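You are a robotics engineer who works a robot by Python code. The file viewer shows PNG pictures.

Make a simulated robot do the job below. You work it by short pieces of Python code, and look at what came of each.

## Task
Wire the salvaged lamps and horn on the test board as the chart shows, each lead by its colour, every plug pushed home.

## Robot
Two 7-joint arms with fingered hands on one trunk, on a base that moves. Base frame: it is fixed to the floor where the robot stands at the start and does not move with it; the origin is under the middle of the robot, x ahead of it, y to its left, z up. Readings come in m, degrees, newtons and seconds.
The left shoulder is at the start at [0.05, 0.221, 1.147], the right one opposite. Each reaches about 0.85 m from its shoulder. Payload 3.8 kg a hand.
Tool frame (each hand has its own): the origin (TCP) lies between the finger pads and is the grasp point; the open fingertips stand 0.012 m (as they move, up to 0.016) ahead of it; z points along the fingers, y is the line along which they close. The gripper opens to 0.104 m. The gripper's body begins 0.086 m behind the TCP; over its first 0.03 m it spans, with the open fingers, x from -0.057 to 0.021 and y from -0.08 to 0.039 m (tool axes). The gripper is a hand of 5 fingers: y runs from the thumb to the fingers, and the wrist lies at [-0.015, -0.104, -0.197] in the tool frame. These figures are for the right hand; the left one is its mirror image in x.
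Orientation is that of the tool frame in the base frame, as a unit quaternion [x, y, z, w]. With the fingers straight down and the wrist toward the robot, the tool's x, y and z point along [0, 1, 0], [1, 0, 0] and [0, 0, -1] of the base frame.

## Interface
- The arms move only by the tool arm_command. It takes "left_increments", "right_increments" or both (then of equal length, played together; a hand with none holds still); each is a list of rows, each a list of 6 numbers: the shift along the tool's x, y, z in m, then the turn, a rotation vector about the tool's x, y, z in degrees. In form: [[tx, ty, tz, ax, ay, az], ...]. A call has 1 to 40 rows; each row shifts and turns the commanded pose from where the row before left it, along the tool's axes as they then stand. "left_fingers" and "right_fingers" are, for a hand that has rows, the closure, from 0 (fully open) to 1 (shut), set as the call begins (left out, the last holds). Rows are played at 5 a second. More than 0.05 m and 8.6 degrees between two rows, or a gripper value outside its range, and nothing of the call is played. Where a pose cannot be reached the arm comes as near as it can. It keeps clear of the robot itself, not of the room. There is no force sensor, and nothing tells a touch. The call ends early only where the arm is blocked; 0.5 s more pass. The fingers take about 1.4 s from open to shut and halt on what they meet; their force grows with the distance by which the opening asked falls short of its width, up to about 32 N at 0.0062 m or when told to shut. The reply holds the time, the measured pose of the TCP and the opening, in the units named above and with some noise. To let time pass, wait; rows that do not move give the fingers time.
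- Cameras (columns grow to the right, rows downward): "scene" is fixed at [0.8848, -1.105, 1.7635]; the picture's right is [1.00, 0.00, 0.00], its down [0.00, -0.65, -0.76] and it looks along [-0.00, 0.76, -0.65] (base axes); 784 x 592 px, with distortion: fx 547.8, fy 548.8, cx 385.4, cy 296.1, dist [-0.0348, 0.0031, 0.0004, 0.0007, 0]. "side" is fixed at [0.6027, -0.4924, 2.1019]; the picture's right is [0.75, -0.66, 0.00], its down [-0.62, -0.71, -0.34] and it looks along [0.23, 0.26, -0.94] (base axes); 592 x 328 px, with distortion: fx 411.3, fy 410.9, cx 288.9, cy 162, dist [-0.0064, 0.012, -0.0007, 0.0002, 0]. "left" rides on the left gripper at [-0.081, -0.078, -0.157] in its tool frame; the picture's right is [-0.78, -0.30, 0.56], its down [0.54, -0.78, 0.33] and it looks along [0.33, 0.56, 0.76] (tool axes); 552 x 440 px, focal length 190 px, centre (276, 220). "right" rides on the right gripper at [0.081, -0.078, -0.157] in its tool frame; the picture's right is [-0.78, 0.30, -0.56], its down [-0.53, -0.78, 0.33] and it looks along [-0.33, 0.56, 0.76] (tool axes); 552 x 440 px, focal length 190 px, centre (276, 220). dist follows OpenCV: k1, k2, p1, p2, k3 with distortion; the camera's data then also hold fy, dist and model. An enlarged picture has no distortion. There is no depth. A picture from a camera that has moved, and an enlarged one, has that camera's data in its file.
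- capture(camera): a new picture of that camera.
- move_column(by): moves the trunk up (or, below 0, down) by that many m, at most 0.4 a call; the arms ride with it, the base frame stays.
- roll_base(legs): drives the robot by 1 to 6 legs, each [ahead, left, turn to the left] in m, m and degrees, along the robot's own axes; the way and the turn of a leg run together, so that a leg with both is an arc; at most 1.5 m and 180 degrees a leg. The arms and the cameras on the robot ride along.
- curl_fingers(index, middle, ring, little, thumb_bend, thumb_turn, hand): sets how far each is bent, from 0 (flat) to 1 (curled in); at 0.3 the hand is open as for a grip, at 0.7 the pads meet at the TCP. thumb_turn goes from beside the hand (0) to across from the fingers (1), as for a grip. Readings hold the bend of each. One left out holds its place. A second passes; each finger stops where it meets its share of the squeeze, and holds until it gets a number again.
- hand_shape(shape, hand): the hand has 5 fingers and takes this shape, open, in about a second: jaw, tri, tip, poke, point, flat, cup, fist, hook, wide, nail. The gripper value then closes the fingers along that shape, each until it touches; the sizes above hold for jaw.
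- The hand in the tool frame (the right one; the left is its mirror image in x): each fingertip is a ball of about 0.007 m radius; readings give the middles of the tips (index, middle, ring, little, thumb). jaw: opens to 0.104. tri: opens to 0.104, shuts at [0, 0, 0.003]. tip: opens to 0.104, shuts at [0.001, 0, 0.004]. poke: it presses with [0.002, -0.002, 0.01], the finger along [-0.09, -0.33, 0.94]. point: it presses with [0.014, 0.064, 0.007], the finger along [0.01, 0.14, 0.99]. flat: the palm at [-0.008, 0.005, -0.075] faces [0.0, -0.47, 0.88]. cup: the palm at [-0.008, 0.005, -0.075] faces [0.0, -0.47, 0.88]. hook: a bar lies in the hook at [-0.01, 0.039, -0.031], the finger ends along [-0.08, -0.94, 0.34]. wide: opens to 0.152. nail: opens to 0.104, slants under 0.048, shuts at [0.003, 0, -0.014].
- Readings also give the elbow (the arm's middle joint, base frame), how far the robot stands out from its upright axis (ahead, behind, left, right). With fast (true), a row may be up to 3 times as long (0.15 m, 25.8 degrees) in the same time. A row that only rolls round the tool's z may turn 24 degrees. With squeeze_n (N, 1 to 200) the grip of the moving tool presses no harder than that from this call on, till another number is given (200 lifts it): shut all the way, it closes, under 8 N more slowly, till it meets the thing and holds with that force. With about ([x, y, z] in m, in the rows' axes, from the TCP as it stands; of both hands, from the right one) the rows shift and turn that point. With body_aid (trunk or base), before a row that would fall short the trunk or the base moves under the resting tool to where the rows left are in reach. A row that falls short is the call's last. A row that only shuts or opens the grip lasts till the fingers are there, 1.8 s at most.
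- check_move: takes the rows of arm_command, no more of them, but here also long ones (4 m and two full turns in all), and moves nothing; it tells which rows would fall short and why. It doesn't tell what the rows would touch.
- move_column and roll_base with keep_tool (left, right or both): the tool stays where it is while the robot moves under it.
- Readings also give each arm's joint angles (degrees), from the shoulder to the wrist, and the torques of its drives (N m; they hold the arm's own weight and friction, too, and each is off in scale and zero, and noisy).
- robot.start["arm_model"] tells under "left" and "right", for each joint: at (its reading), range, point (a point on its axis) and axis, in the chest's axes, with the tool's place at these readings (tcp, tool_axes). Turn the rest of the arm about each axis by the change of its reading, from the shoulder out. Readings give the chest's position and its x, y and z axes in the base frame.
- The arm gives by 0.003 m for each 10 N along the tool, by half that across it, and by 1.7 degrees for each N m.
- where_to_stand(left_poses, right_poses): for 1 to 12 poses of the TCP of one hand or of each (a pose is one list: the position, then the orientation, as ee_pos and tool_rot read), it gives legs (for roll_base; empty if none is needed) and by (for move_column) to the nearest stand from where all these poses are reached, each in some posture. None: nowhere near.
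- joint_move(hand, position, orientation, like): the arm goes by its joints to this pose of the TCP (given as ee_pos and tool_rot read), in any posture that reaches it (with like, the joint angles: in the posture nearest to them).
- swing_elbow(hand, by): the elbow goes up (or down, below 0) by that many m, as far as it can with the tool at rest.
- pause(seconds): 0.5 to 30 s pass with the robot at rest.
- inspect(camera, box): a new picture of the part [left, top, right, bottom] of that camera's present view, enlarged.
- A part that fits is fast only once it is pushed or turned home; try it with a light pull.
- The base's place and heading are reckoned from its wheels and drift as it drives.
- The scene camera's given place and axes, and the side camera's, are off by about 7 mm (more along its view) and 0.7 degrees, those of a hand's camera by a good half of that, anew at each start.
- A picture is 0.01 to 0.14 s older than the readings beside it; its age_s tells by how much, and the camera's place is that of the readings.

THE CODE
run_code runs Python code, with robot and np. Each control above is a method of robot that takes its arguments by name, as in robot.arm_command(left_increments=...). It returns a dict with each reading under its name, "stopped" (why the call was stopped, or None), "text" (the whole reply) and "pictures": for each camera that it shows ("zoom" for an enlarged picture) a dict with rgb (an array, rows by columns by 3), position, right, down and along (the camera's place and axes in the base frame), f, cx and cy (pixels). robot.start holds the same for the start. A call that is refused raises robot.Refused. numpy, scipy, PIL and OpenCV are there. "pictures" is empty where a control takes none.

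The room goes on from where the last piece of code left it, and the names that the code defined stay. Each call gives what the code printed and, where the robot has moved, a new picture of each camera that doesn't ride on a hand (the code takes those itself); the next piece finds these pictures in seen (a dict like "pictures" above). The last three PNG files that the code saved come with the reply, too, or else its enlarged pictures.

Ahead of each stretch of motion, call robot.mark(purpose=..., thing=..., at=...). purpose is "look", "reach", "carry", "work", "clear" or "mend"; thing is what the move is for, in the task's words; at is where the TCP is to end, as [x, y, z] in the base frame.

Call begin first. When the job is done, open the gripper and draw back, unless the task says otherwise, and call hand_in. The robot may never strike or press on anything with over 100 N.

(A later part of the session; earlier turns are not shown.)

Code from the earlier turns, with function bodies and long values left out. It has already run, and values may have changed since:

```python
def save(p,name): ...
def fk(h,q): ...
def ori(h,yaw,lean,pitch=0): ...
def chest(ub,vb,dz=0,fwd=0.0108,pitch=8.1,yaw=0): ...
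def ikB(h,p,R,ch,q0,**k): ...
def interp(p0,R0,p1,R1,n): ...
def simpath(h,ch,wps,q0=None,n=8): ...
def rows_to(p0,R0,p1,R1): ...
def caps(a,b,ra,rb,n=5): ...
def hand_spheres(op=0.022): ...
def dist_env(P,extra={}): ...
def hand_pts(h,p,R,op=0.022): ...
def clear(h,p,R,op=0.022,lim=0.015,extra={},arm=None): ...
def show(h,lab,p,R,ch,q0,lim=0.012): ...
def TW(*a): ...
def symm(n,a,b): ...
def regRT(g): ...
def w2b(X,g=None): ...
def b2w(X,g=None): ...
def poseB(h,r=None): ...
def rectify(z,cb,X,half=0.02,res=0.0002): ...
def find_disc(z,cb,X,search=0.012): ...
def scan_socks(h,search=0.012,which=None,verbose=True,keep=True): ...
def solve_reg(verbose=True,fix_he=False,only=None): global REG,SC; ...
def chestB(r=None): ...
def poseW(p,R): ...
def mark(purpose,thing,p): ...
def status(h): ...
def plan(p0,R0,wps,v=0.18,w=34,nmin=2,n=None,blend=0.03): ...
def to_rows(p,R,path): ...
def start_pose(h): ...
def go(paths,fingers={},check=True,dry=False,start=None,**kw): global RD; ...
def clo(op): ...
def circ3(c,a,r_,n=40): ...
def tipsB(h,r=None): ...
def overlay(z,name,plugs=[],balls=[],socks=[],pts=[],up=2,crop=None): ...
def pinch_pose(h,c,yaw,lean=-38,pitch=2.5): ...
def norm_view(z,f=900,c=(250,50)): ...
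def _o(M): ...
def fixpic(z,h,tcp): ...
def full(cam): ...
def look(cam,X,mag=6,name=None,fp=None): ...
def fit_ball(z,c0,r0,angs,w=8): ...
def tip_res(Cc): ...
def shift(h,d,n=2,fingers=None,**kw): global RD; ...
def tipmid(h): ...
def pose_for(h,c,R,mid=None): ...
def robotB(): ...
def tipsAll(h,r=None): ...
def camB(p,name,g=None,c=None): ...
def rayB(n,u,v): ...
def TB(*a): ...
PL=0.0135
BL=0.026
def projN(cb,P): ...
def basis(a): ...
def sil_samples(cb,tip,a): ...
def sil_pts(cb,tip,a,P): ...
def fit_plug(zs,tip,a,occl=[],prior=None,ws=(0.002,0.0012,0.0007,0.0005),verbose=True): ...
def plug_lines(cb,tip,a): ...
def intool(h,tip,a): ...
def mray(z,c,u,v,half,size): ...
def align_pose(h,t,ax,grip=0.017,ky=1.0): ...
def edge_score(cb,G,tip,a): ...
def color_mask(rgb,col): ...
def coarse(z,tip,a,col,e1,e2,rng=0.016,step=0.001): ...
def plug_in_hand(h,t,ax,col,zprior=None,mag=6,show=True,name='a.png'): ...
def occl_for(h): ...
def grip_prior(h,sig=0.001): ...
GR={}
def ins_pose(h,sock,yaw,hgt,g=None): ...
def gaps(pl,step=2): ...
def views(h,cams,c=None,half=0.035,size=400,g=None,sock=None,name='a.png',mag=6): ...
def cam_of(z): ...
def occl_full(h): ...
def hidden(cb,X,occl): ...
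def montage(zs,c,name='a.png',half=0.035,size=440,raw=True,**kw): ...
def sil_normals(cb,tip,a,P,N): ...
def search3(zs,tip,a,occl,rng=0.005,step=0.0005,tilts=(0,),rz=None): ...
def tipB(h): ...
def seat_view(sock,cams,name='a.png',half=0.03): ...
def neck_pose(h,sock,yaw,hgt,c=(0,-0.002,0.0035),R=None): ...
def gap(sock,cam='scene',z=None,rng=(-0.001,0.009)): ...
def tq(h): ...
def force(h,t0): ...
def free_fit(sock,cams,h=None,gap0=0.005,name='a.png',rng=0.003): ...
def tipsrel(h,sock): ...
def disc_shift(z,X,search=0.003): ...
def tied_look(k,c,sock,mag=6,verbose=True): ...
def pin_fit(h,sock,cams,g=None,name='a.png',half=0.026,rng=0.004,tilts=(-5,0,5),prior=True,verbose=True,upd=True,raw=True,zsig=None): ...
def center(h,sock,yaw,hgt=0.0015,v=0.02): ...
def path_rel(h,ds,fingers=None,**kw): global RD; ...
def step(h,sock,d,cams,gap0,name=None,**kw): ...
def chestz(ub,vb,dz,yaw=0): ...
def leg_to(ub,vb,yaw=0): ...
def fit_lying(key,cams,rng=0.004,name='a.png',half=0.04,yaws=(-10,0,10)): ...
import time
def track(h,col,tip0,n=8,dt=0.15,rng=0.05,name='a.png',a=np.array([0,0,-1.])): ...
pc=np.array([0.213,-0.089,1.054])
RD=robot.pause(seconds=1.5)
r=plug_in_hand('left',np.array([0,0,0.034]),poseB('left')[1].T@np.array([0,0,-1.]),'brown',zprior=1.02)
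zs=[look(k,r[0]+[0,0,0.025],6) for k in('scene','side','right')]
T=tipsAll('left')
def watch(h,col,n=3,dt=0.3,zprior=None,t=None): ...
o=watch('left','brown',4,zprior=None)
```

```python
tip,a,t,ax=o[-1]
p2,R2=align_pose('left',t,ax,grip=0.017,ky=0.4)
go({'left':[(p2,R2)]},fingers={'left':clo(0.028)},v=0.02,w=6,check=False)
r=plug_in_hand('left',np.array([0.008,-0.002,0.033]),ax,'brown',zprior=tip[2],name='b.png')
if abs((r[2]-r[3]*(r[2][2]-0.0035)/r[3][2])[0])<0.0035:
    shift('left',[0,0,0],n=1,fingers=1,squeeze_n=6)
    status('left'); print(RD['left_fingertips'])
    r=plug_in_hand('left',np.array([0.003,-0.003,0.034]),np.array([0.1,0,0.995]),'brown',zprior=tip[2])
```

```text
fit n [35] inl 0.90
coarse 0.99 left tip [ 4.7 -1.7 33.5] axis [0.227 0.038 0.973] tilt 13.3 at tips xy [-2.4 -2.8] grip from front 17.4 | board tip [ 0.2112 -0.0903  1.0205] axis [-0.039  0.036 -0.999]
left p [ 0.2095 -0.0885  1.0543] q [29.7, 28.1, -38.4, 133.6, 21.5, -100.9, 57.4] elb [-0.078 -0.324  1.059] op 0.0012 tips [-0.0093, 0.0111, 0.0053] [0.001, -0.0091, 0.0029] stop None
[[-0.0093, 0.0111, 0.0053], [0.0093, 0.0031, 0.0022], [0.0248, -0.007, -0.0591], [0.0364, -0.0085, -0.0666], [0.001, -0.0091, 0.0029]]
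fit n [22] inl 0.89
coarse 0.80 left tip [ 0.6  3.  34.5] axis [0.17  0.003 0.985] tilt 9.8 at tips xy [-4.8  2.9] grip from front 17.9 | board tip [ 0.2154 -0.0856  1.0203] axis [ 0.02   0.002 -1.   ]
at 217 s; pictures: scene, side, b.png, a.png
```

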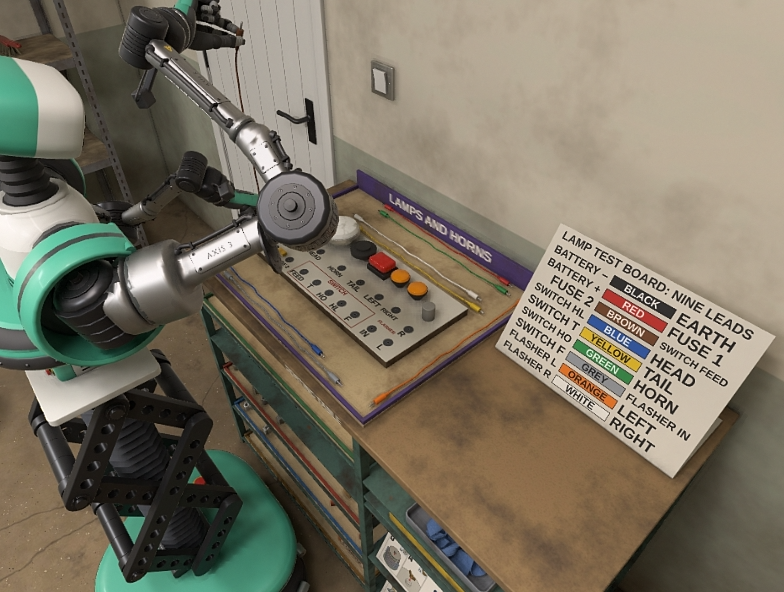

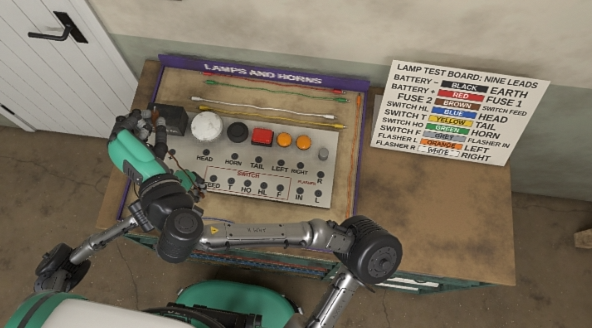

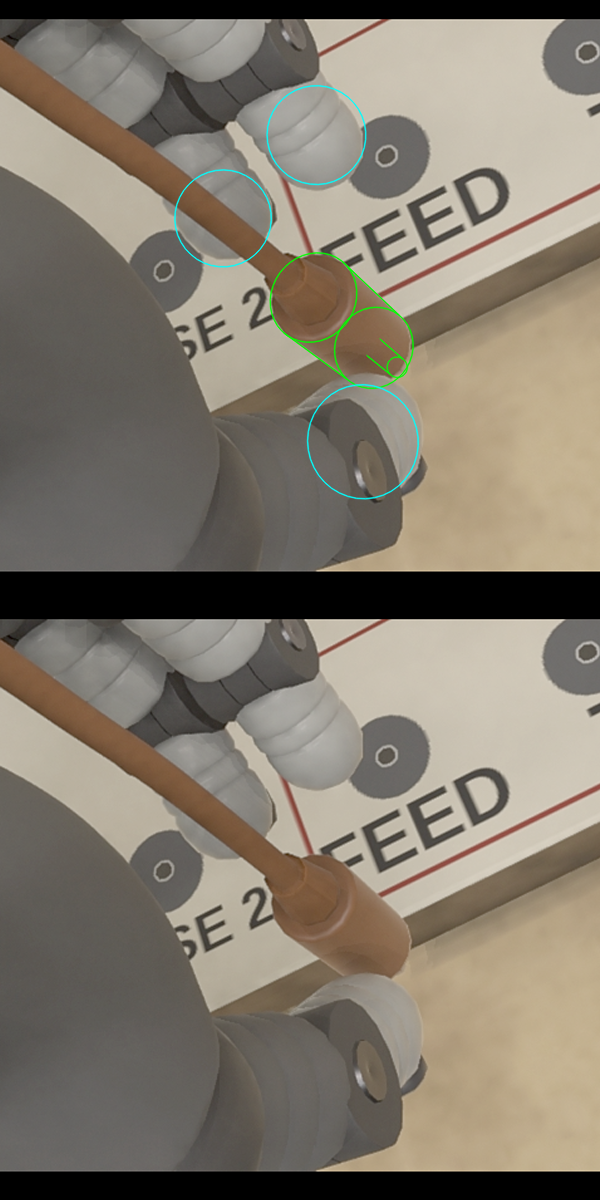

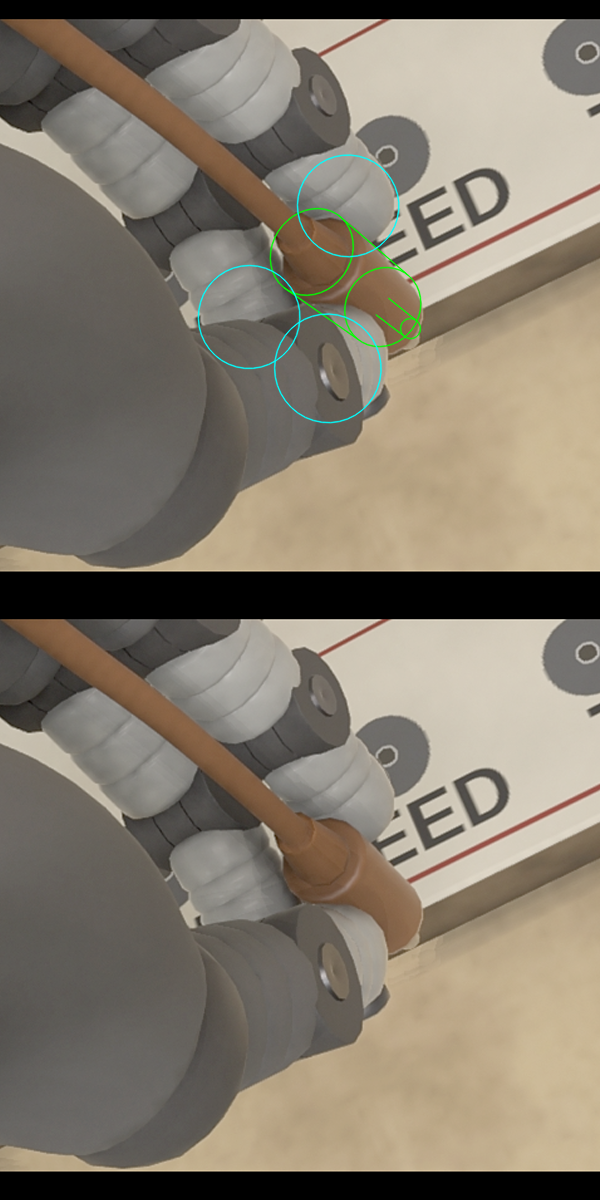

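```python
mark('mend','brown lead, left plug',poseB('left')[0])
shift('left',[0,0,0],n=1,fingers=clo(0.024))
status('left'); print(RD['left_fingertips'])
RD=robot.pause(seconds=1.5)
o=watch('left','brown',3,zprior=1.0205)
```

```text
left p [ 0.2094 -0.0886  1.0543] q [29.7, 28.1, -38.4, 133.6, 21.5, -100.9, 57.4] elb [-0.078 -0.324  1.059] op 0.0254 tips [-0.0091, 0.0206, 0.0043] [0.0001, -0.0195, 0.0028] stop None
[[-0.0091, 0.0206, 0.0043], [0.008, 0.0192, 0.0042], [0.0254, -0.0074, -0.0555], [0.0374, -0.009, -0.0624], [0.0001, -0.0195, 0.0028]]
fit n [39] inl 0.96
coarse 1.00 left tip [ 0.3  2.6 34.5] axis [0.206 0.034 0.978] tilt 12.1 at tips xy [-6.2  1.6] grip from front 18.2 | board tip [ 0.2157 -0.0859  1.0204] axis [-0.017  0.032 -0.999]
fit n [38] inl 0.98
coarse 1.00 left tip [ 0.4  2.7 34.6] axis [0.205 0.032 0.978] tilt 12.0 at tips xy [-6.2  1.7] grip from front 18.3 | board tip [ 0.2156 -0.0859  1.0202] axis [-0.016  0.03  -0.999]
fit n [38] inl 0.98
coarse 1.00 left tip [ 0.4  2.7 34.6] axis [0.206 0.033 0.978] tilt 12.0 at tips xy [-6.2  1.6] grip from front 18.3 | board tip [ 0.2156 -0.0859  1.0202] axis [-0.017  0.031 -0.999]
at 219 s; pictures: scene, side, a.png
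```

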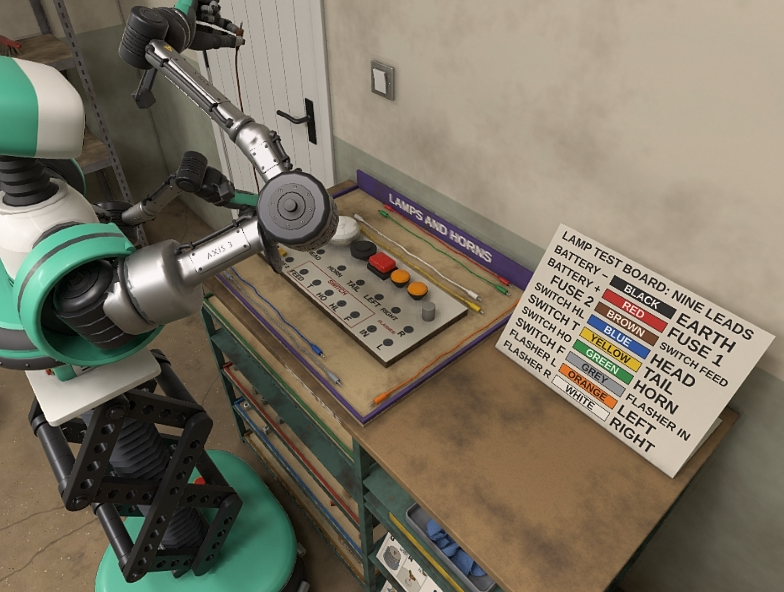

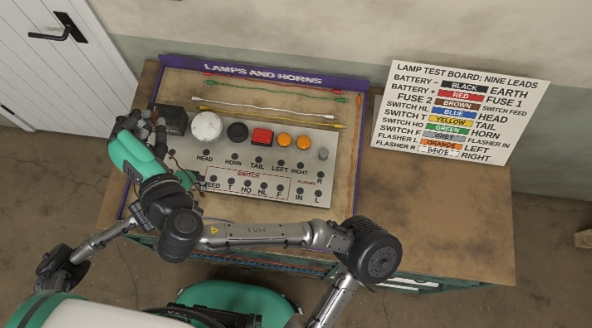

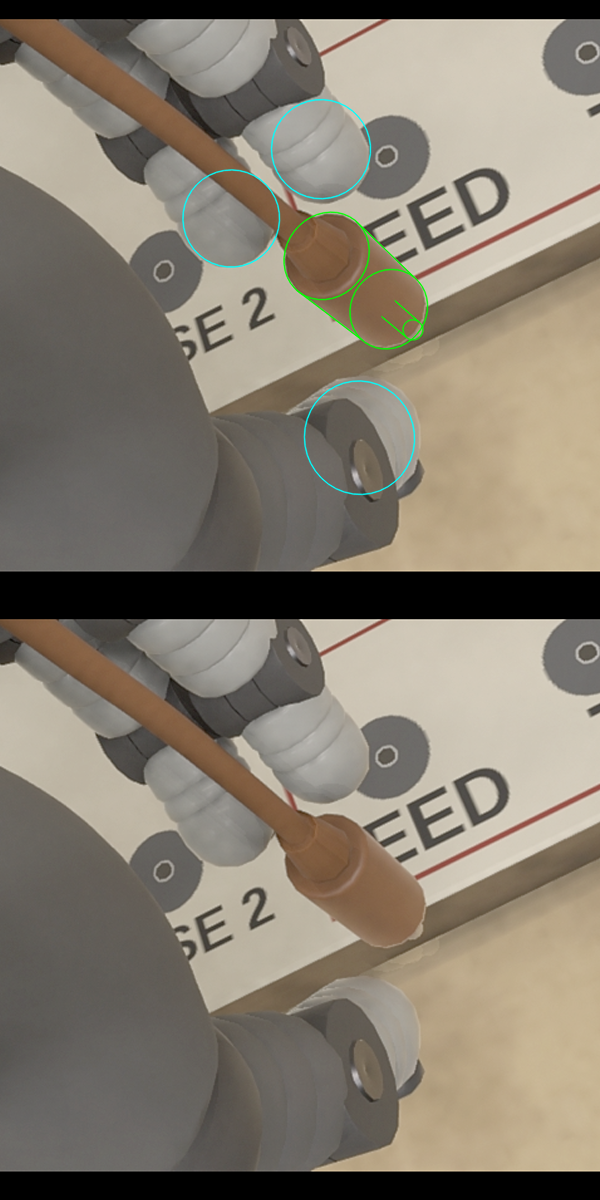

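```python
def watchp(h,col,n=4,dt=0.5,zprior=None,t=None):
    global RD
    out=[]
    for i in range(n):
        RD=robot.pause(seconds=dt); print('t',RD['clock'],end=' ')
        r=plug_in_hand(h,np.array([0,0,0.034]) if t is None else t,poseB(h)[1].T@np.array([0,0,-1.]),col,zprior=zprior,show=(i==n-1)); out.append(r)
    return out
o=watchp('left','brown',5,zprior=1.0205)
```

```text
t 219.9 fit n [39] inl 0.96
coarse 1.00 left tip [ 0.4  2.7 34.5] axis [0.207 0.033 0.978] tilt 12.1 at tips xy [-6.2  1.6] grip from front 18.2 | board tip [ 0.2156 -0.086   1.0203] axis [-0.018  0.031 -0.999]
t 220.5 fit n [39] inl 0.96
coarse 1.00 left tip [ 0.4  2.7 34.6] axis [0.207 0.033 0.978] tilt 12.1 at tips xy [-6.2  1.6] grip from front 18.3 | board tip [ 0.2156 -0.0859  1.0202] axis [-0.017  0.031 -0.999]
t 221.0 fit n [38] inl 0.98
coarse 1.00 left tip [ 0.4  2.7 34.7] axis [0.206 0.032 0.978] tilt 12.0 at tips xy [-6.1  1.7] grip from front 18.4 | board tip [ 0.2155 -0.0859  1.0201] axis [-0.017  0.031 -0.999]
t 221.5 fit n [38] inl 0.98
coarse 1.00 left tip [ 0.4  2.7 34.6] axis [0.207 0.033 0.978] tilt 12.1 at tips xy [-6.2  1.6] grip from front 18.3 | board tip [ 0.2156 -0.0859  1.0202] axis [-0.018  0.031 -0.999]
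t 222.0 fit n [39] inl 0.96
coarse 1.00 left tip [ 0.4  2.6 34.5] axis [0.207 0.033 0.978] tilt 12.1 at tips xy [-6.2  1.6] grip from front 18.2 | board tip [ 0.2156 -0.086   1.0203] axis [-0.018  0.031 -0.999]
at 222 s; pictures: scene, side, a.png
```

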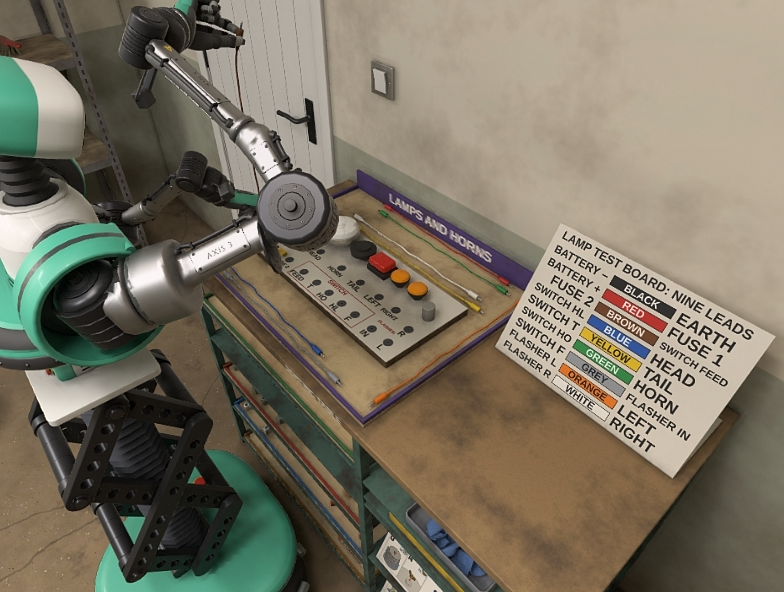

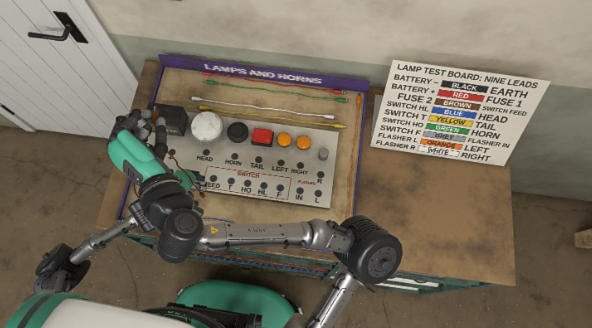

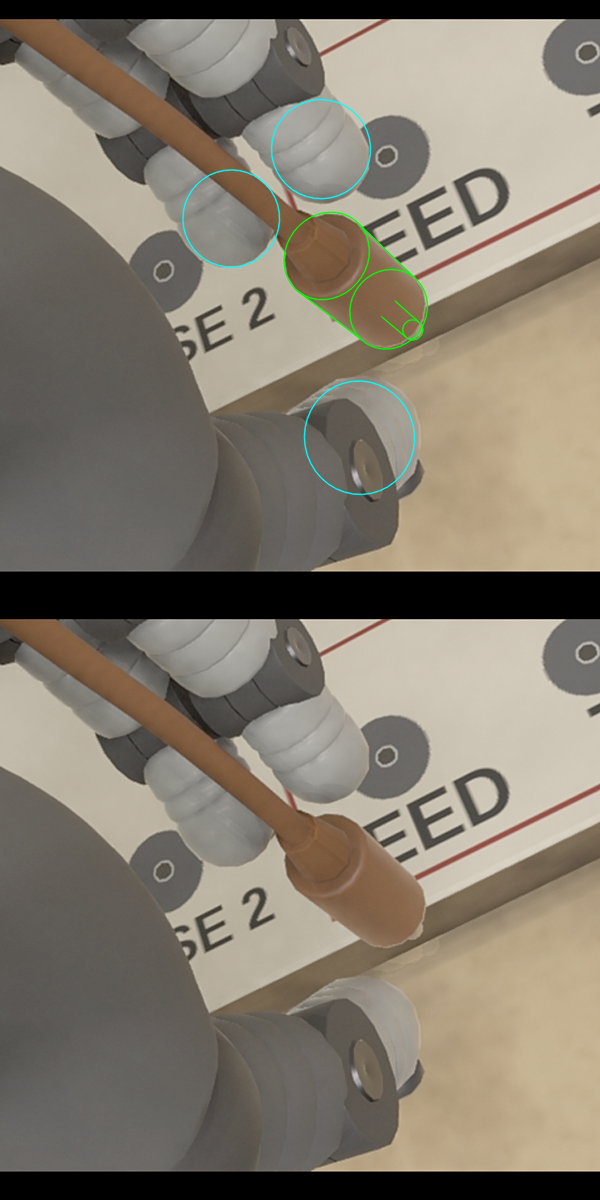

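```python
tip,a,t,ax=o[-1]
p2,R2=align_pose('left',t,ax,grip=0.0172,ky=0.0)
go({'left':[(p2,R2)]},v=0.01,w=4,check=False)
r=plug_in_hand('left',np.array([0.008,0.001,0.033]),ax,'brown',zprior=tip[2],name='b.png')
def xoff(r): return (r[2]-r[3]*(r[2][2]-0.0035)/r[3][2])[0]
if abs(xoff(r))<0.002:
    shift('left',[0,0,0],n=1,fingers=1,squeeze_n=6)
    status('left'); print(RD['left_fingertips'])
    r=plug_in_hand('left',np.array([0.003,-0.003,0.034]),np.array([0.1,0,0.995]),'brown',zprior=tip[2])
```

```text
fit n [38] inl 0.93
coarse 0.99 left tip [ 7.2  2.7 33. ] axis [0.252 0.039 0.967] tilt 14.8 at tips xy [-0.5  1.5] grip from front 17.0 | board tip [ 0.2183 -0.0886  1.02  ] axis [-0.006  0.036 -0.999]
left p [ 0.217  -0.0914  1.0537] q [27.8, 28.0, -36.9, 133.9, 22.4, -98.1, 58.2] elb [-0.08  -0.332  1.054] op 0.0013 tips [-0.0089, 0.0067, 0.0043] [-0.0008, -0.0104, 0.0023] stop None
[[-0.0089, 0.0067, 0.0043], [0.0093, 0.0089, 0.0051], [0.0255, -0.0065, -0.0598], [0.0362, -0.0072, -0.0655], [-0.0008, -0.0104, 0.0023]]
fit n [16] inl 1.00
coarse 0.83 left tip [ 4.1 -4.7 33.4] axis [ 0.063 -0.284  0.957] tilt 16.9 at tips xy [2.1 4.1] grip from front 17.7 | board tip [ 0.2213 -0.0962  1.0203] axis [ 0.176 -0.286 -0.942]
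at 225 s; pictures: scene, side, b.png, a.png
```

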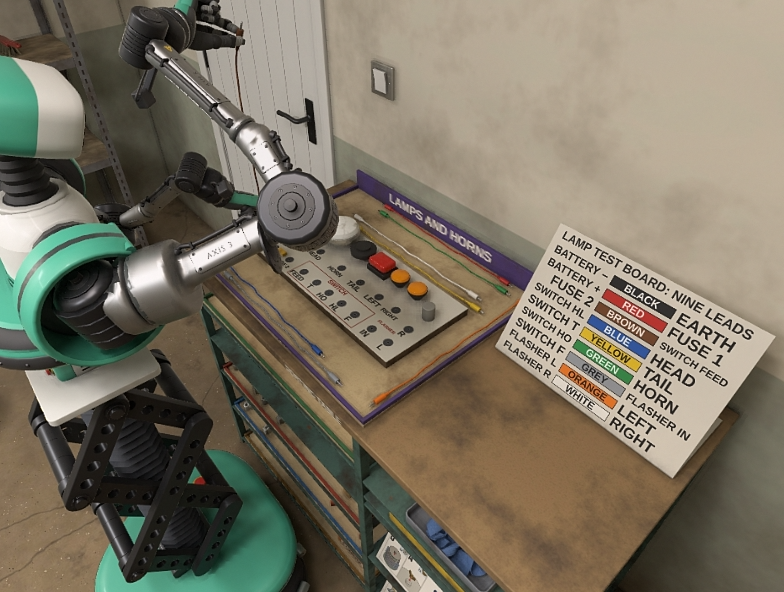

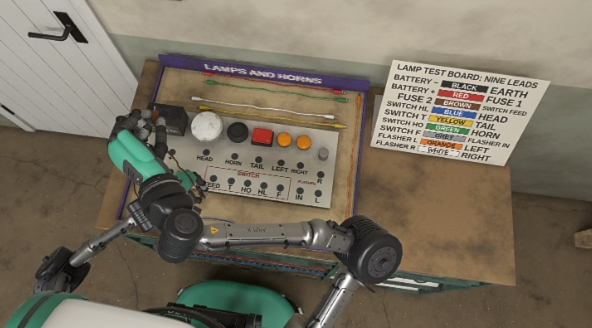

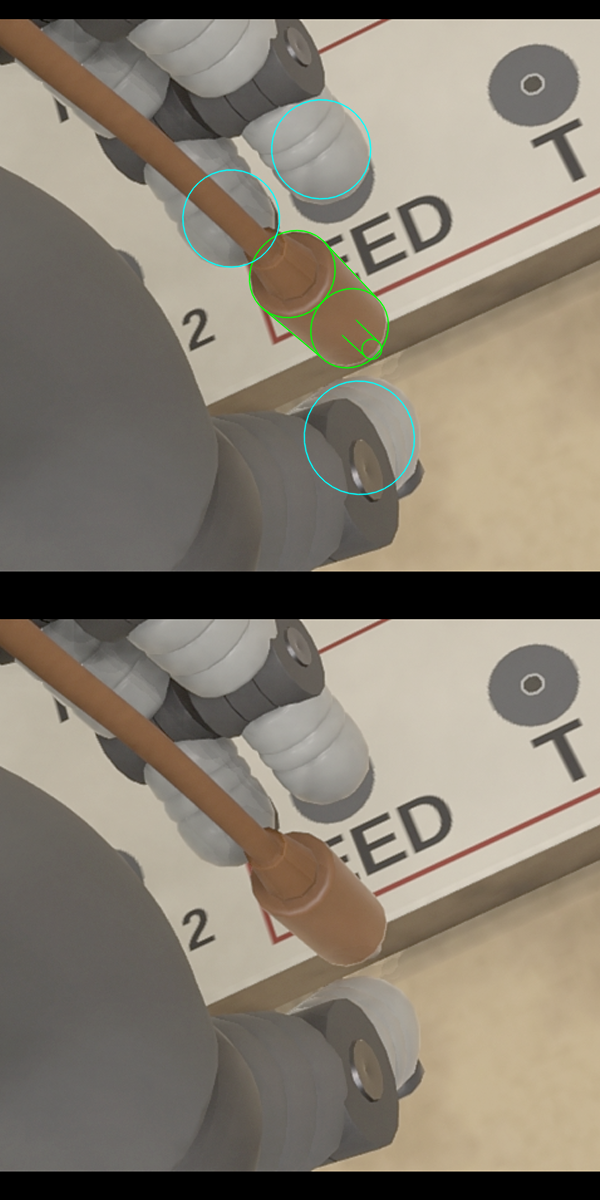

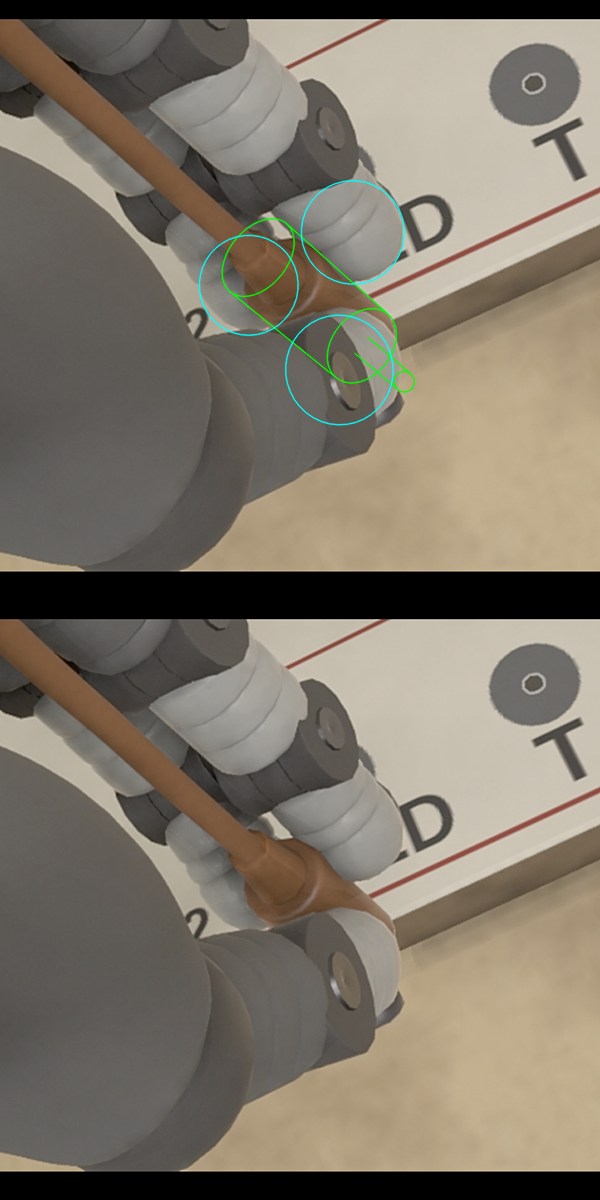

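```python
GR['left']=(np.array([0.003,-0.001,0.034]),np.array([0.1,0,0.995]))
import linecache
ks=[k for k in linecache.cache if 'code' in k]
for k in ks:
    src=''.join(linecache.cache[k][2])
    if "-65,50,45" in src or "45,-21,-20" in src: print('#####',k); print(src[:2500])
```

```text
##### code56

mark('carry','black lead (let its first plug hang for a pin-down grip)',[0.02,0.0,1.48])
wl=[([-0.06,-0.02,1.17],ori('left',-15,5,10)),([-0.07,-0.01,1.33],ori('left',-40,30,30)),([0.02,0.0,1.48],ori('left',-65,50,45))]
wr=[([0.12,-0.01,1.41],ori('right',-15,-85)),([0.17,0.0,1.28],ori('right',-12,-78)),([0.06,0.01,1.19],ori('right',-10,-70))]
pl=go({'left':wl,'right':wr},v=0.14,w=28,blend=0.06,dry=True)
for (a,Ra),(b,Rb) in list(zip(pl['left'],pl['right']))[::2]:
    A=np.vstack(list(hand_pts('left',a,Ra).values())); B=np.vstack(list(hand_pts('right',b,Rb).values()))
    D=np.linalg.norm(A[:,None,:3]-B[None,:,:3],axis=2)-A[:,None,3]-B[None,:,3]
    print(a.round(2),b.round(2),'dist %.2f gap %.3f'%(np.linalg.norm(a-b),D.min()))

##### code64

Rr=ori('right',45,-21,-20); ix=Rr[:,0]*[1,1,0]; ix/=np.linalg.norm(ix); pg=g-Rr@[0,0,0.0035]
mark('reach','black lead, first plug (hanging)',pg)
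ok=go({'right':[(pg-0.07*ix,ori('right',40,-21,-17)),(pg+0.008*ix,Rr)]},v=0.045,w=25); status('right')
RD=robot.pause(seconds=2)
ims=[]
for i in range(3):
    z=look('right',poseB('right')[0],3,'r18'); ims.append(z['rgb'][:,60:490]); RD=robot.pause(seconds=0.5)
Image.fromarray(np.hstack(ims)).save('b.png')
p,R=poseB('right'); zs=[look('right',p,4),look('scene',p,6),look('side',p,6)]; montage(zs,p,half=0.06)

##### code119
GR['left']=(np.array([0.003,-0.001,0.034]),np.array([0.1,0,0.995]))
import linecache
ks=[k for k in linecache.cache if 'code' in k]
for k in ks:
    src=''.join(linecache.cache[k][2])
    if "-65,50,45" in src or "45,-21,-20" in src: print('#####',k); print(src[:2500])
at 225 s; pictures: none, as the robot has not moved
```

```python
def W(h,L): return [(np.array(p,float),ori(h,*o)) for p,o in L]
wl=W('left',[((0.10,-0.07,1.13),(-10,0,0)),((0.06,-0.05,1.28),(-35,30,10)),((0.11,-0.03,1.42),(-65,58,15)),((0.21,-0.02,1.48),(-85,72,15))])
wr=W('right',[((0.34,-0.07,1.41),(50,45,10)),((0.41,-0.06,1.27),(20,10,3)),((0.35,-0.065,1.15),(3,-30,0)),((0.22,-0.07,1.09),(0,-58,0))])
pl=go({'left':wl,'right':wr},v=0.16,w=34,blend=0.06,dry=True); gaps(pl,2)
ch=chestB(); q=np.array(RD['right_joint angles'])
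for p,R in pl['right'][::4]+[pl['right'][-1]]: q=show('right','',p,R,ch,q,lim=0.03)
q=np.array(RD['left_joint angles'])
for p,R in pl['left'][::4]+[pl['left'][-1]]: q=show('left','',p,R,ch,q,lim=0.03)
```

```text
CHECK 25 every row is in reach
left 
0.43/0.185 0.40/0.178 0.37/0.172 0.36/0.162 0.33/0.137 0.33/0.132 0.34/0.155 0.33/0.170 0.33/0.190 0.35/0.201 0.35/0.200 0.38/0.199 0.39/0.200 0.39/0.200 
right  [115.  32. -60. 119.  59. -71.  -3.] err 0.000 elb [ 0.62 -0.24  1.4 ] []
right  [126.  41. -72. 121.  70. -80.  13.] err 0.000 elb [ 0.65 -0.28  1.43] []
right  [130.  48. -84. 122.  78. -84.  29.] err 0.000 elb [ 0.68 -0.3   1.42] []
right  [120.  57. -87. 123.  82. -82.  44.] err 0.000 elb [ 0.71 -0.31  1.37] []
right  [ 99.  65. -80. 129.  77. -68.  65.] err 0.000 elb [ 0.74 -0.32  1.31] []
right  [ 74.  63. -76. 133.  56. -47.  91.] err 0.000 elb [ 0.73 -0.32  1.24] []
right  [ 47.  50. -63. 129.  32. -40. 103.] err 0.000 elb [ 0.69 -0.31  1.14] []
right  [ 40.  47. -56. 129.  34. -42.  97.] err 0.000 elb [ 0.68 -0.32  1.12] []
left  [ 60.  49. -67. 134.  40. -83.  82.] err 0.000 elb [-0.16 -0.28  1.18] []
left  [ 79.  63. -73. 135.  58. -78.  67.] err 0.000 elb [-0.2  -0.31  1.25] []
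left  [ 96.  68. -77. 134.  66. -80.  46.] err 0.000 elb [-0.22 -0.33  1.3 ] []
left  [108.  70. -75. 133.  68. -79.  23.] err 0.000 elb [-0.22 -0.35  1.33] []
left  [111.  67. -68. 131.  67. -72.   6.] err 0.000 elb [-0.21 -0.34  1.34] []
left  [109.  59. -62. 126.  66. -63. -10.] err 0.000 elb [-0.19 -0.31  1.35] []
left  [107.  50. -59. 121.  63. -57. -17.] err 0.000 elb [-0.17 -0.27  1.35] []
left  [106.  50. -57. 121.  63. -57. -18.] err 0.000 elb [-0.16 -0.27  1.35] []
at 225 s; pictures: scene, side
```

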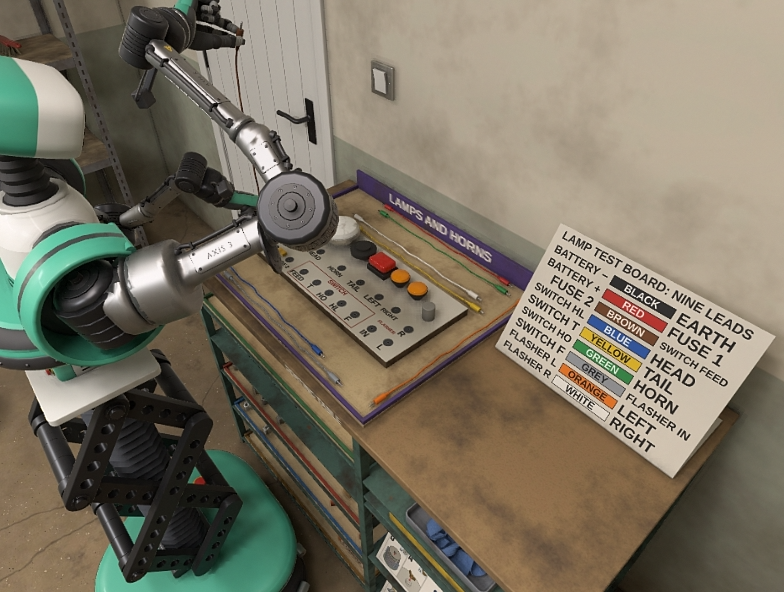

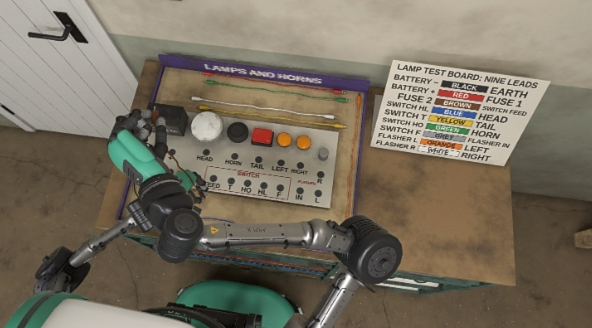

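```python
mark('carry','brown lead (let its first plug hang for a pin-down grip)',wl[-1][0])
ok=go({'left':wl,'right':wr},v=0.16,w=34,blend=0.06)
status('left');status('right'); print(RD['right_fingertips'],RD['left_fingertips'])
z=full('left'); save(z,'a.png'); z=full('right'); save(z,'b.png')
look('scene',np.array([0.22,-0.06,1.28]),2,'c')
```

```text
left p [ 0.2092 -0.0177  1.4795] q [83.7, 32.4, -31.8, 120.2, 52.4, -75.5, -30.2] elb [-0.101 -0.215  1.273] op 0.0014 tips [-0.0097, 0.006, 0.0041] [0.0001, -0.0096, 0.0037] stop None
right p [ 0.2207 -0.0706  1.088 ] q [41.8, 48.4, -58.0, 128.7, 33.1, -41.4, 98.7] elb [ 0.685 -0.324  1.13 ] op 0.0005 tips [0.0091, 0.0042, 0.0036] [0.0004, -0.0068, 0.0019] stop None
[[0.0091, 0.0042, 0.0036], [-0.0091, 0.0052, 0.0029], [-0.0259, -0.0075, -0.0591], [-0.0362, -0.0077, -0.0651], [0.0004, -0.0068, 0.0019]] [[-0.0097, 0.006, 0.0041], [0.0091, 0.009, 0.0047], [0.0247, -0.0053, -0.0634], [0.0355, -0.0065, -0.0687], [0.0001, -0.0096, 0.0037]]
at 231 s; pictures: scene, side, a.png, b.png, c.png
```

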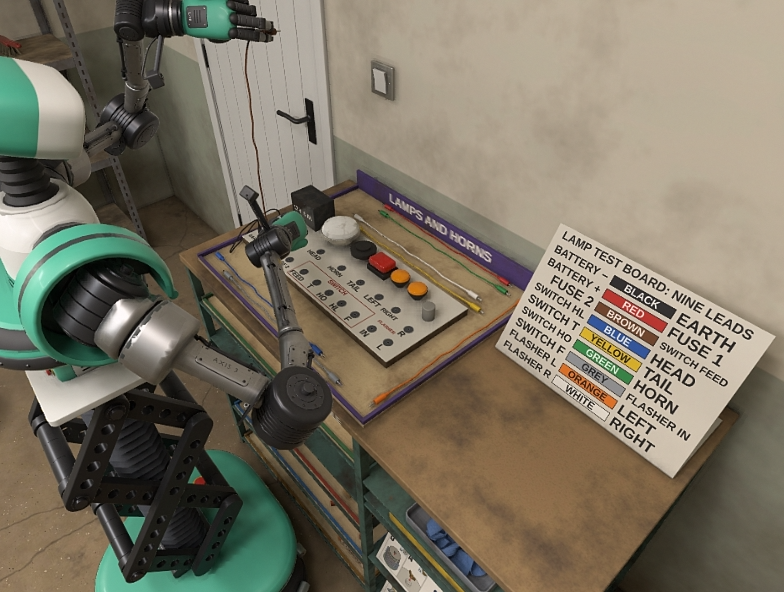

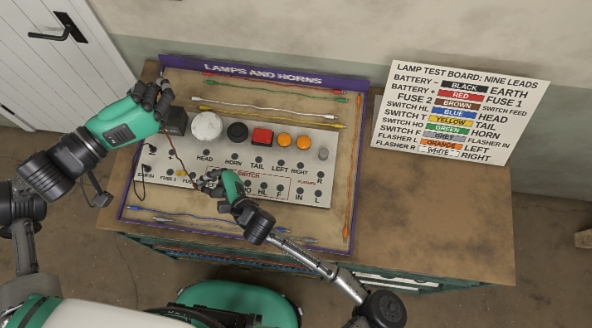

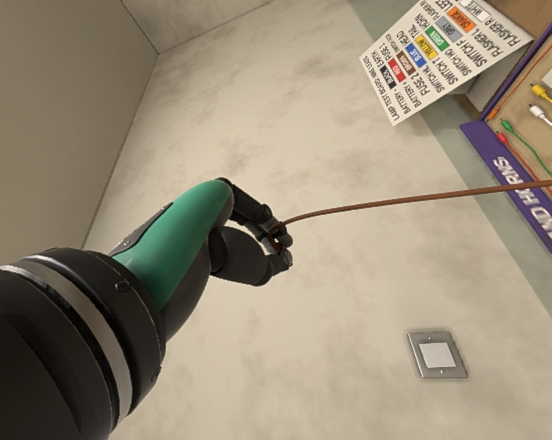

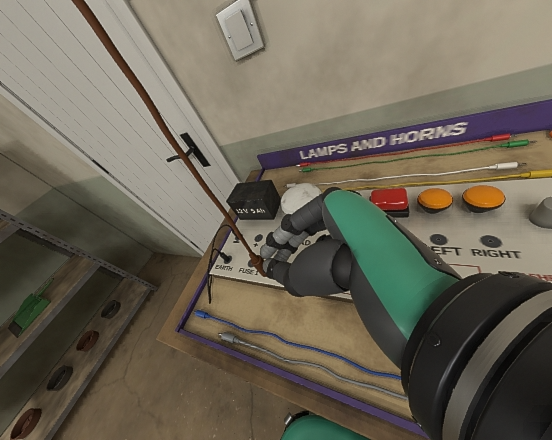

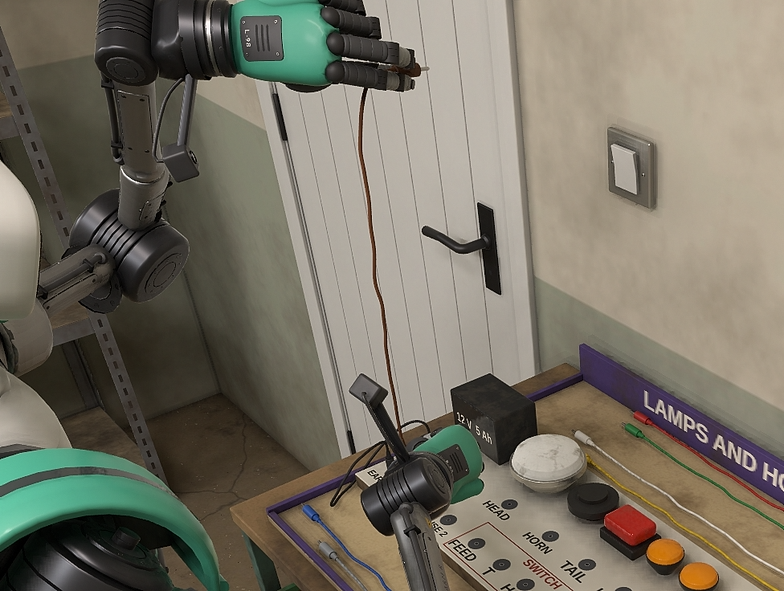

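```python
p,R=poseB('right'); T=tipsAll('right')
zs=[look(k,p,5 if k=='right' else 6) for k in('right','side','scene')]
montage(zs,p,name='a.png',half=0.06,size=460,balls=[T[0],T[1],T[4]])
```

```text
at 234 s; pictures: a.png
```

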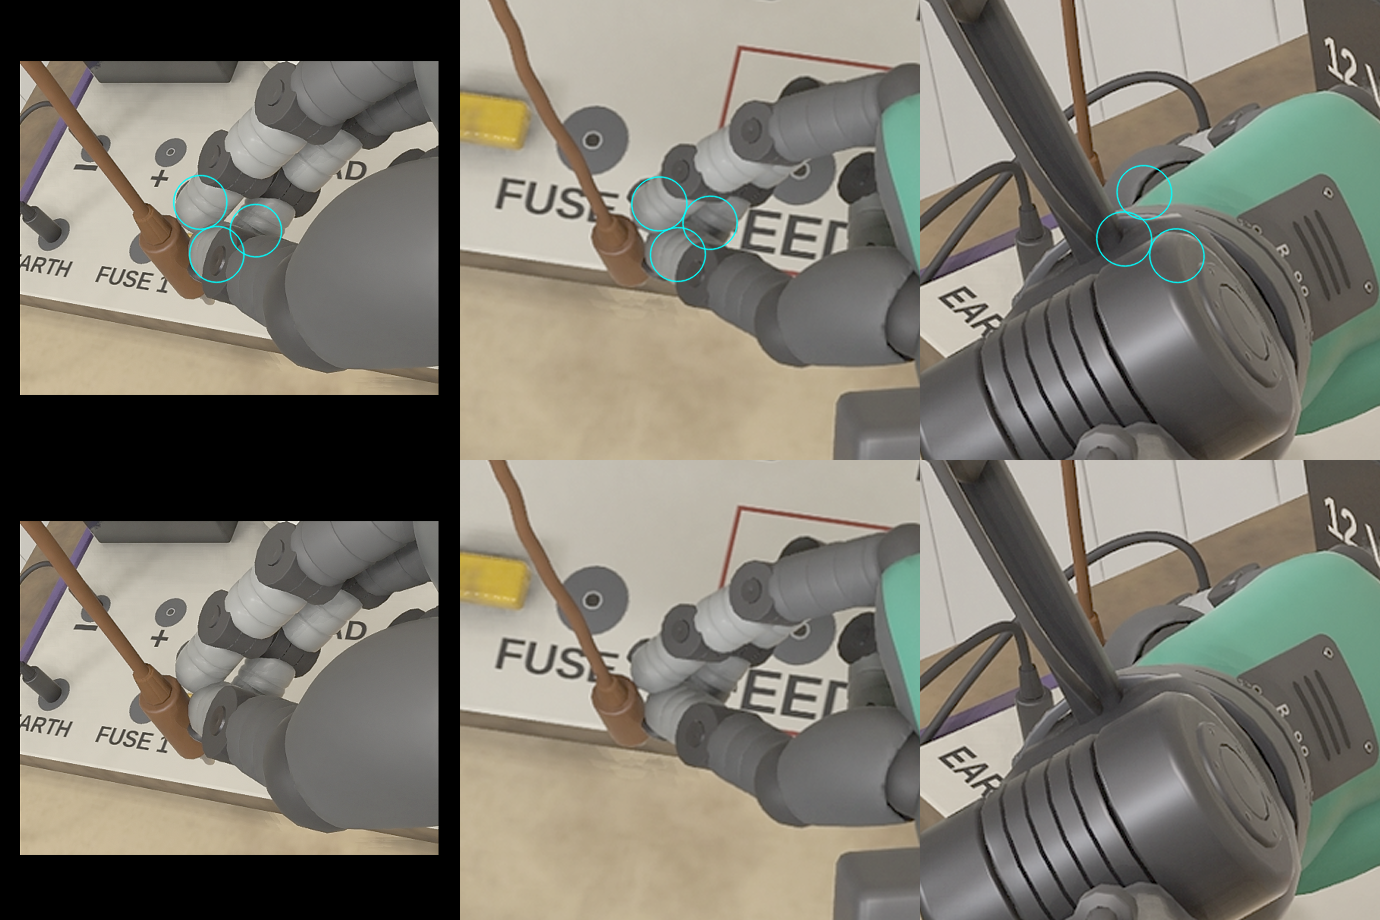

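```python
def hang_fit(h,col,tip0,cams,rng=0.02,name='a.png'):
    a=np.array([0,0,-1.]); zs=[look(k,tip0+[0,0,0.026],6 if k!=h else 5) for k in cams]
    # coarse: colour match per camera -> rays -> point
    rays=[]
    for z in zs:
        t,sc=coarse(z,tip0,a,col,np.array([1.,0,0]),np.array([0,1.,0]),rng=rng,step=0.001) if abs(cam_of(z)['along'][2])>0.3 else (tip0,0)
        c=t+[0,0,PL+BL/2]; o=cam_of(z)['position']; rays.append((o,(c-o)/np.linalg.norm(c-o))); print(z['cam'],'sc %.2f'%sc,t.round(4))
    A=sum(np.eye(3)-np.outer(d,d) for o,d in rays)+np.diag([0,0,0.002]); bb=sum((np.eye(3)-np.outer(d,d))@o for o,d in rays)+np.array([0,0,0.002*(tip0[2]+PL+BL/2)])
    tip=np.linalg.solve(A,bb)-[0,0,PL+BL/2]
    OC=[o for o in occl_for(h)]
    tip,a=fit_plug(zs,tip,a,occl=[o for o in OC if np.linalg.norm(o[:3]-cam_of(zs[0])['position'])<np.linalg.norm(tip-a*0.03-cam_of(zs[0])['position'])],ws=(0.002,0.0012,0.0007,0.0005))
    if name: montage(zs,tip-a*0.026,name=name,half=0.04,size=450,plugs=[(tip,a)])
    print('tip',tip.round(4),'axis',a.round(3)); return tip,a
tip,a=hang_fit('right','brown',np.array([0.203,-0.073,1.06]),['right','side'])
```

```text
right sc 0.87 [ 0.205 -0.078  1.06 ]
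side sc 0.95 [ 0.203 -0.077  1.06 ]
fit n [26, 27] inl 1.00
tip [ 0.2011 -0.0772  1.0512] axis [-0.02  -0.055 -0.998]
at 234 s; pictures: a.png
```

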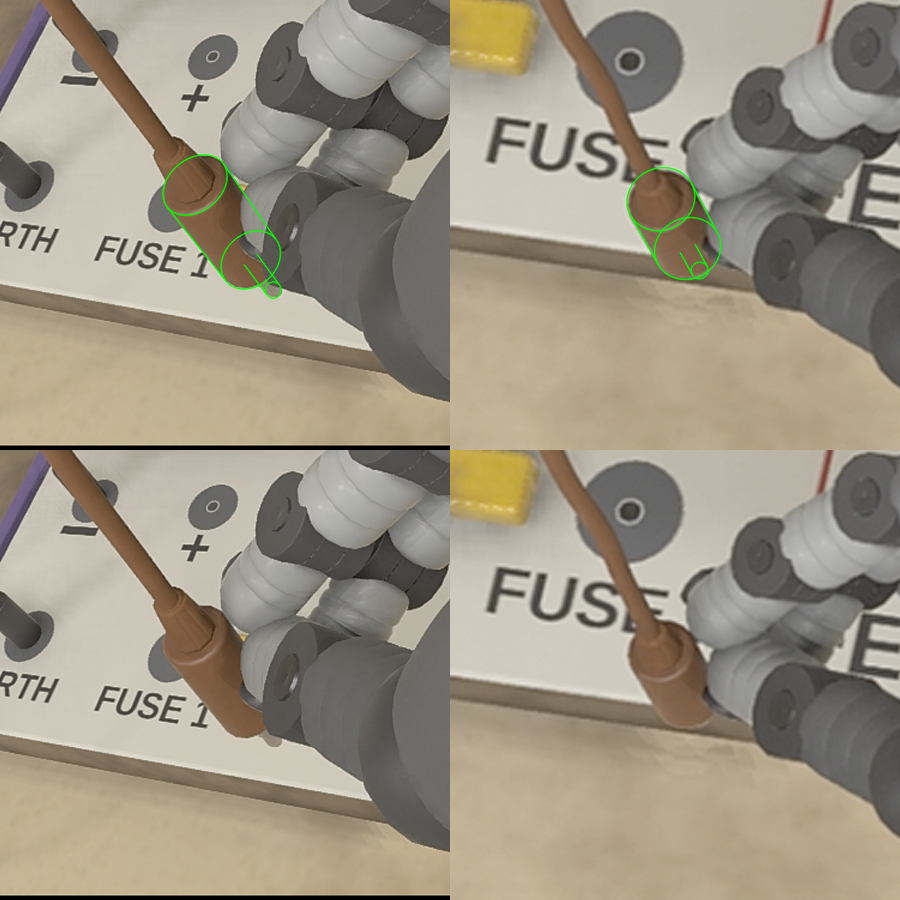

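```python
g=tip-a*0.0305; Rr=ori('right',0,-14); pg=g-Rr@[0,0,0.0035]+[-0.002,0,0]
mark('reach','brown lead, first plug (hanging)',pg)
p,R=poseB('right')
ok=go({'right':[(p+[0,-0.004,-0.001],ori('right',0,-35)),(pg,Rr)]},fingers={'right':clo(0.028)},v=0.03,w=25)
status('right')
o=watchp('right','brown',3,zprior=tip[2])
```

```text
right p [ 0.1995 -0.0756  1.0865] q [69.6, 24.1, -71.9, 119.5, 39.1, -92.3, 88.3] elb [ 0.577 -0.211  1.188] op 0.0271 tips [0.0084, 0.0208, 0.0032] [0.0003, -0.0226, 0.0027] stop None
t 236.6 fit n [36] inl 0.93
coarse 0.89 right tip [-4.6  5.5 25.9] axis [-0.227 -0.052  0.973] tilt 13.5 at tips xy [0.6 6.6] grip from front 9.5 | board tip [ 0.1976 -0.0708  1.0603] axis [-0.016 -0.052 -0.999]
t 237.4 fit n [39] inl 0.91
coarse 0.89 right tip [-10.1   2.9  25.6] axis [-0.248 -0.16   0.955] tilt 17.2 at tips xy [-4.4  6.6] grip from front 9.6 | board tip [ 0.2031 -0.0732  1.0591] axis [ 0.006 -0.162 -0.987]
t 238.2 fit n [43] inl 0.98
coarse 0.88 right tip [-3.8  5.3 31. ] axis [-0.228 -0.018  0.973] tilt 13.2 at tips xy [2.7 5.8] grip from front 14.7 | board tip [ 0.1956 -0.0708  1.0554] axis [-0.017 -0.019 -1.   ]
at 238 s; pictures: scene, side, a.png
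```

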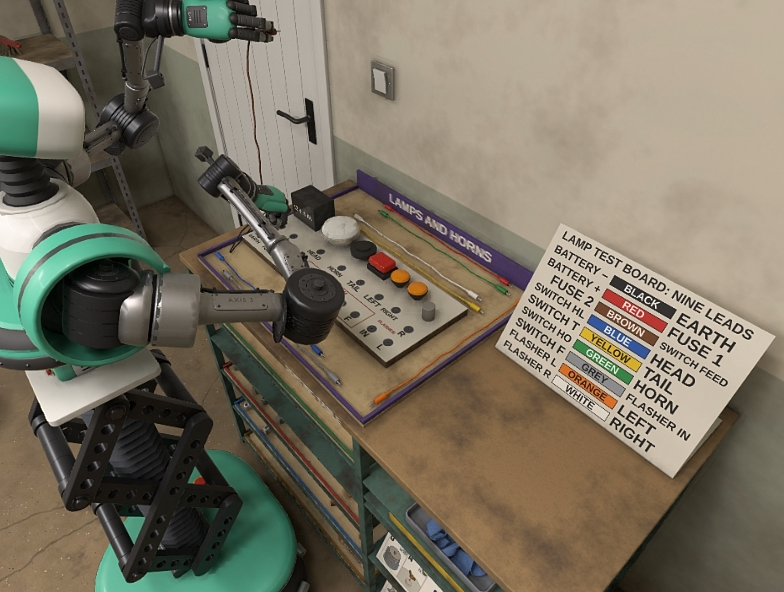

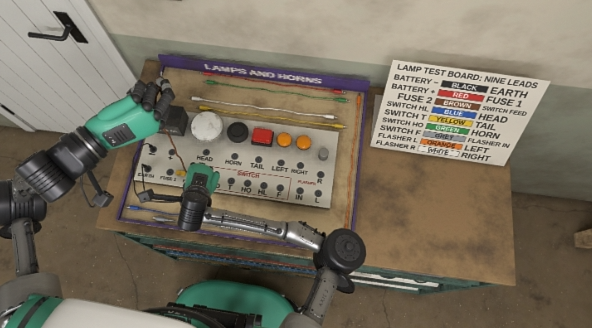

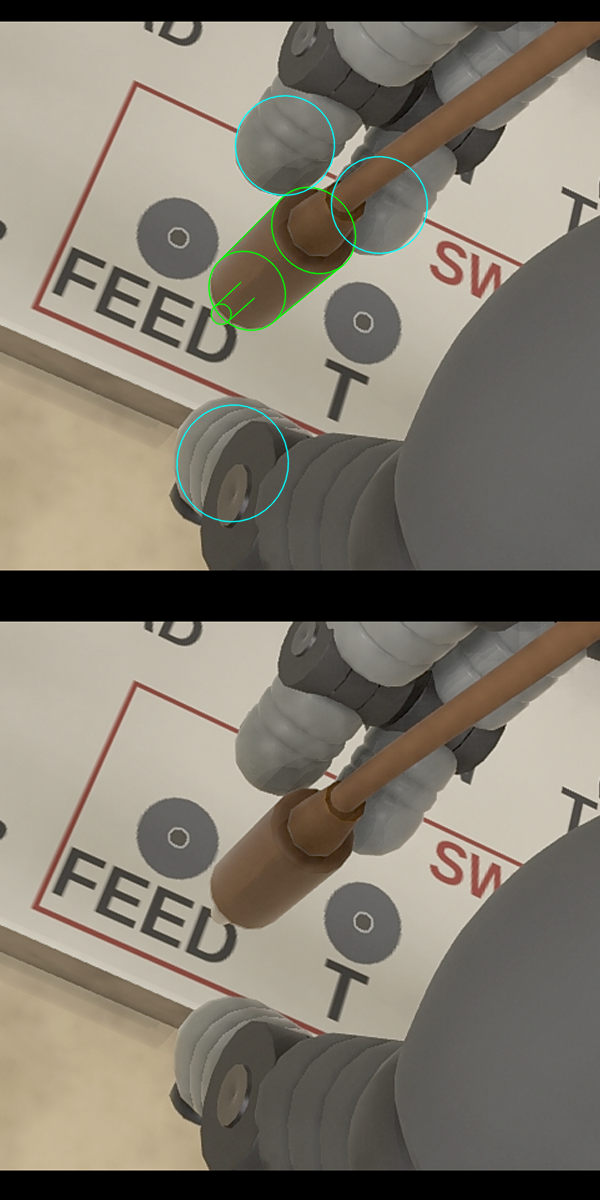

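```python
o=watchp('right','brown',2,zprior=None)
tip,a=hang_fit('right','brown',o[-1][0],['right','side','scene'],rng=0.006,name='b.png'); t,ax=intool('right',tip,a)
```

```text
t 241.7 fit n [43] inl 1.00
coarse 0.89 right tip [-6.6  5.8 30.4] axis [-0.252 -0.017  0.968] tilt 14.6 at tips xy [0.4 6.3] grip from front 14.3 | board tip [ 0.1984 -0.0704  1.0553] axis [ 0.007 -0.018 -1.   ]
t 242.5 fit n [41] inl 0.91
coarse 0.84 right tip [-4.7  1.9 26.7] axis [-0.188 -0.184  0.965] tilt 15.3 at tips xy [-0.2  6.3] grip from front 10.6 | board tip [ 0.1975 -0.0743  1.0593] axis [-0.055 -0.186 -0.981]
right sc 0.84 [ 0.1995 -0.0683  1.0593]
side sc 0.00 [ 0.1915 -0.0803  1.0593]
scene sc 0.00 [ 0.1915 -0.0803  1.0593]
fit n [17, 16, 18] inl 0.93
tip [ 0.1954 -0.08    1.067 ] axis [ 0.014 -0.033 -0.999]
right tip [-0.8 -3.9 19.8] axis [-0.259 -0.031  0.965] tilt 15.1 at tips xy [ 3.6 -3.4] grip from front 3.4 | board tip [ 0.1954 -0.08    1.067 ] axis [ 0.014 -0.033 -0.999]
at 243 s; pictures: scene, side, a.png, b.png
```

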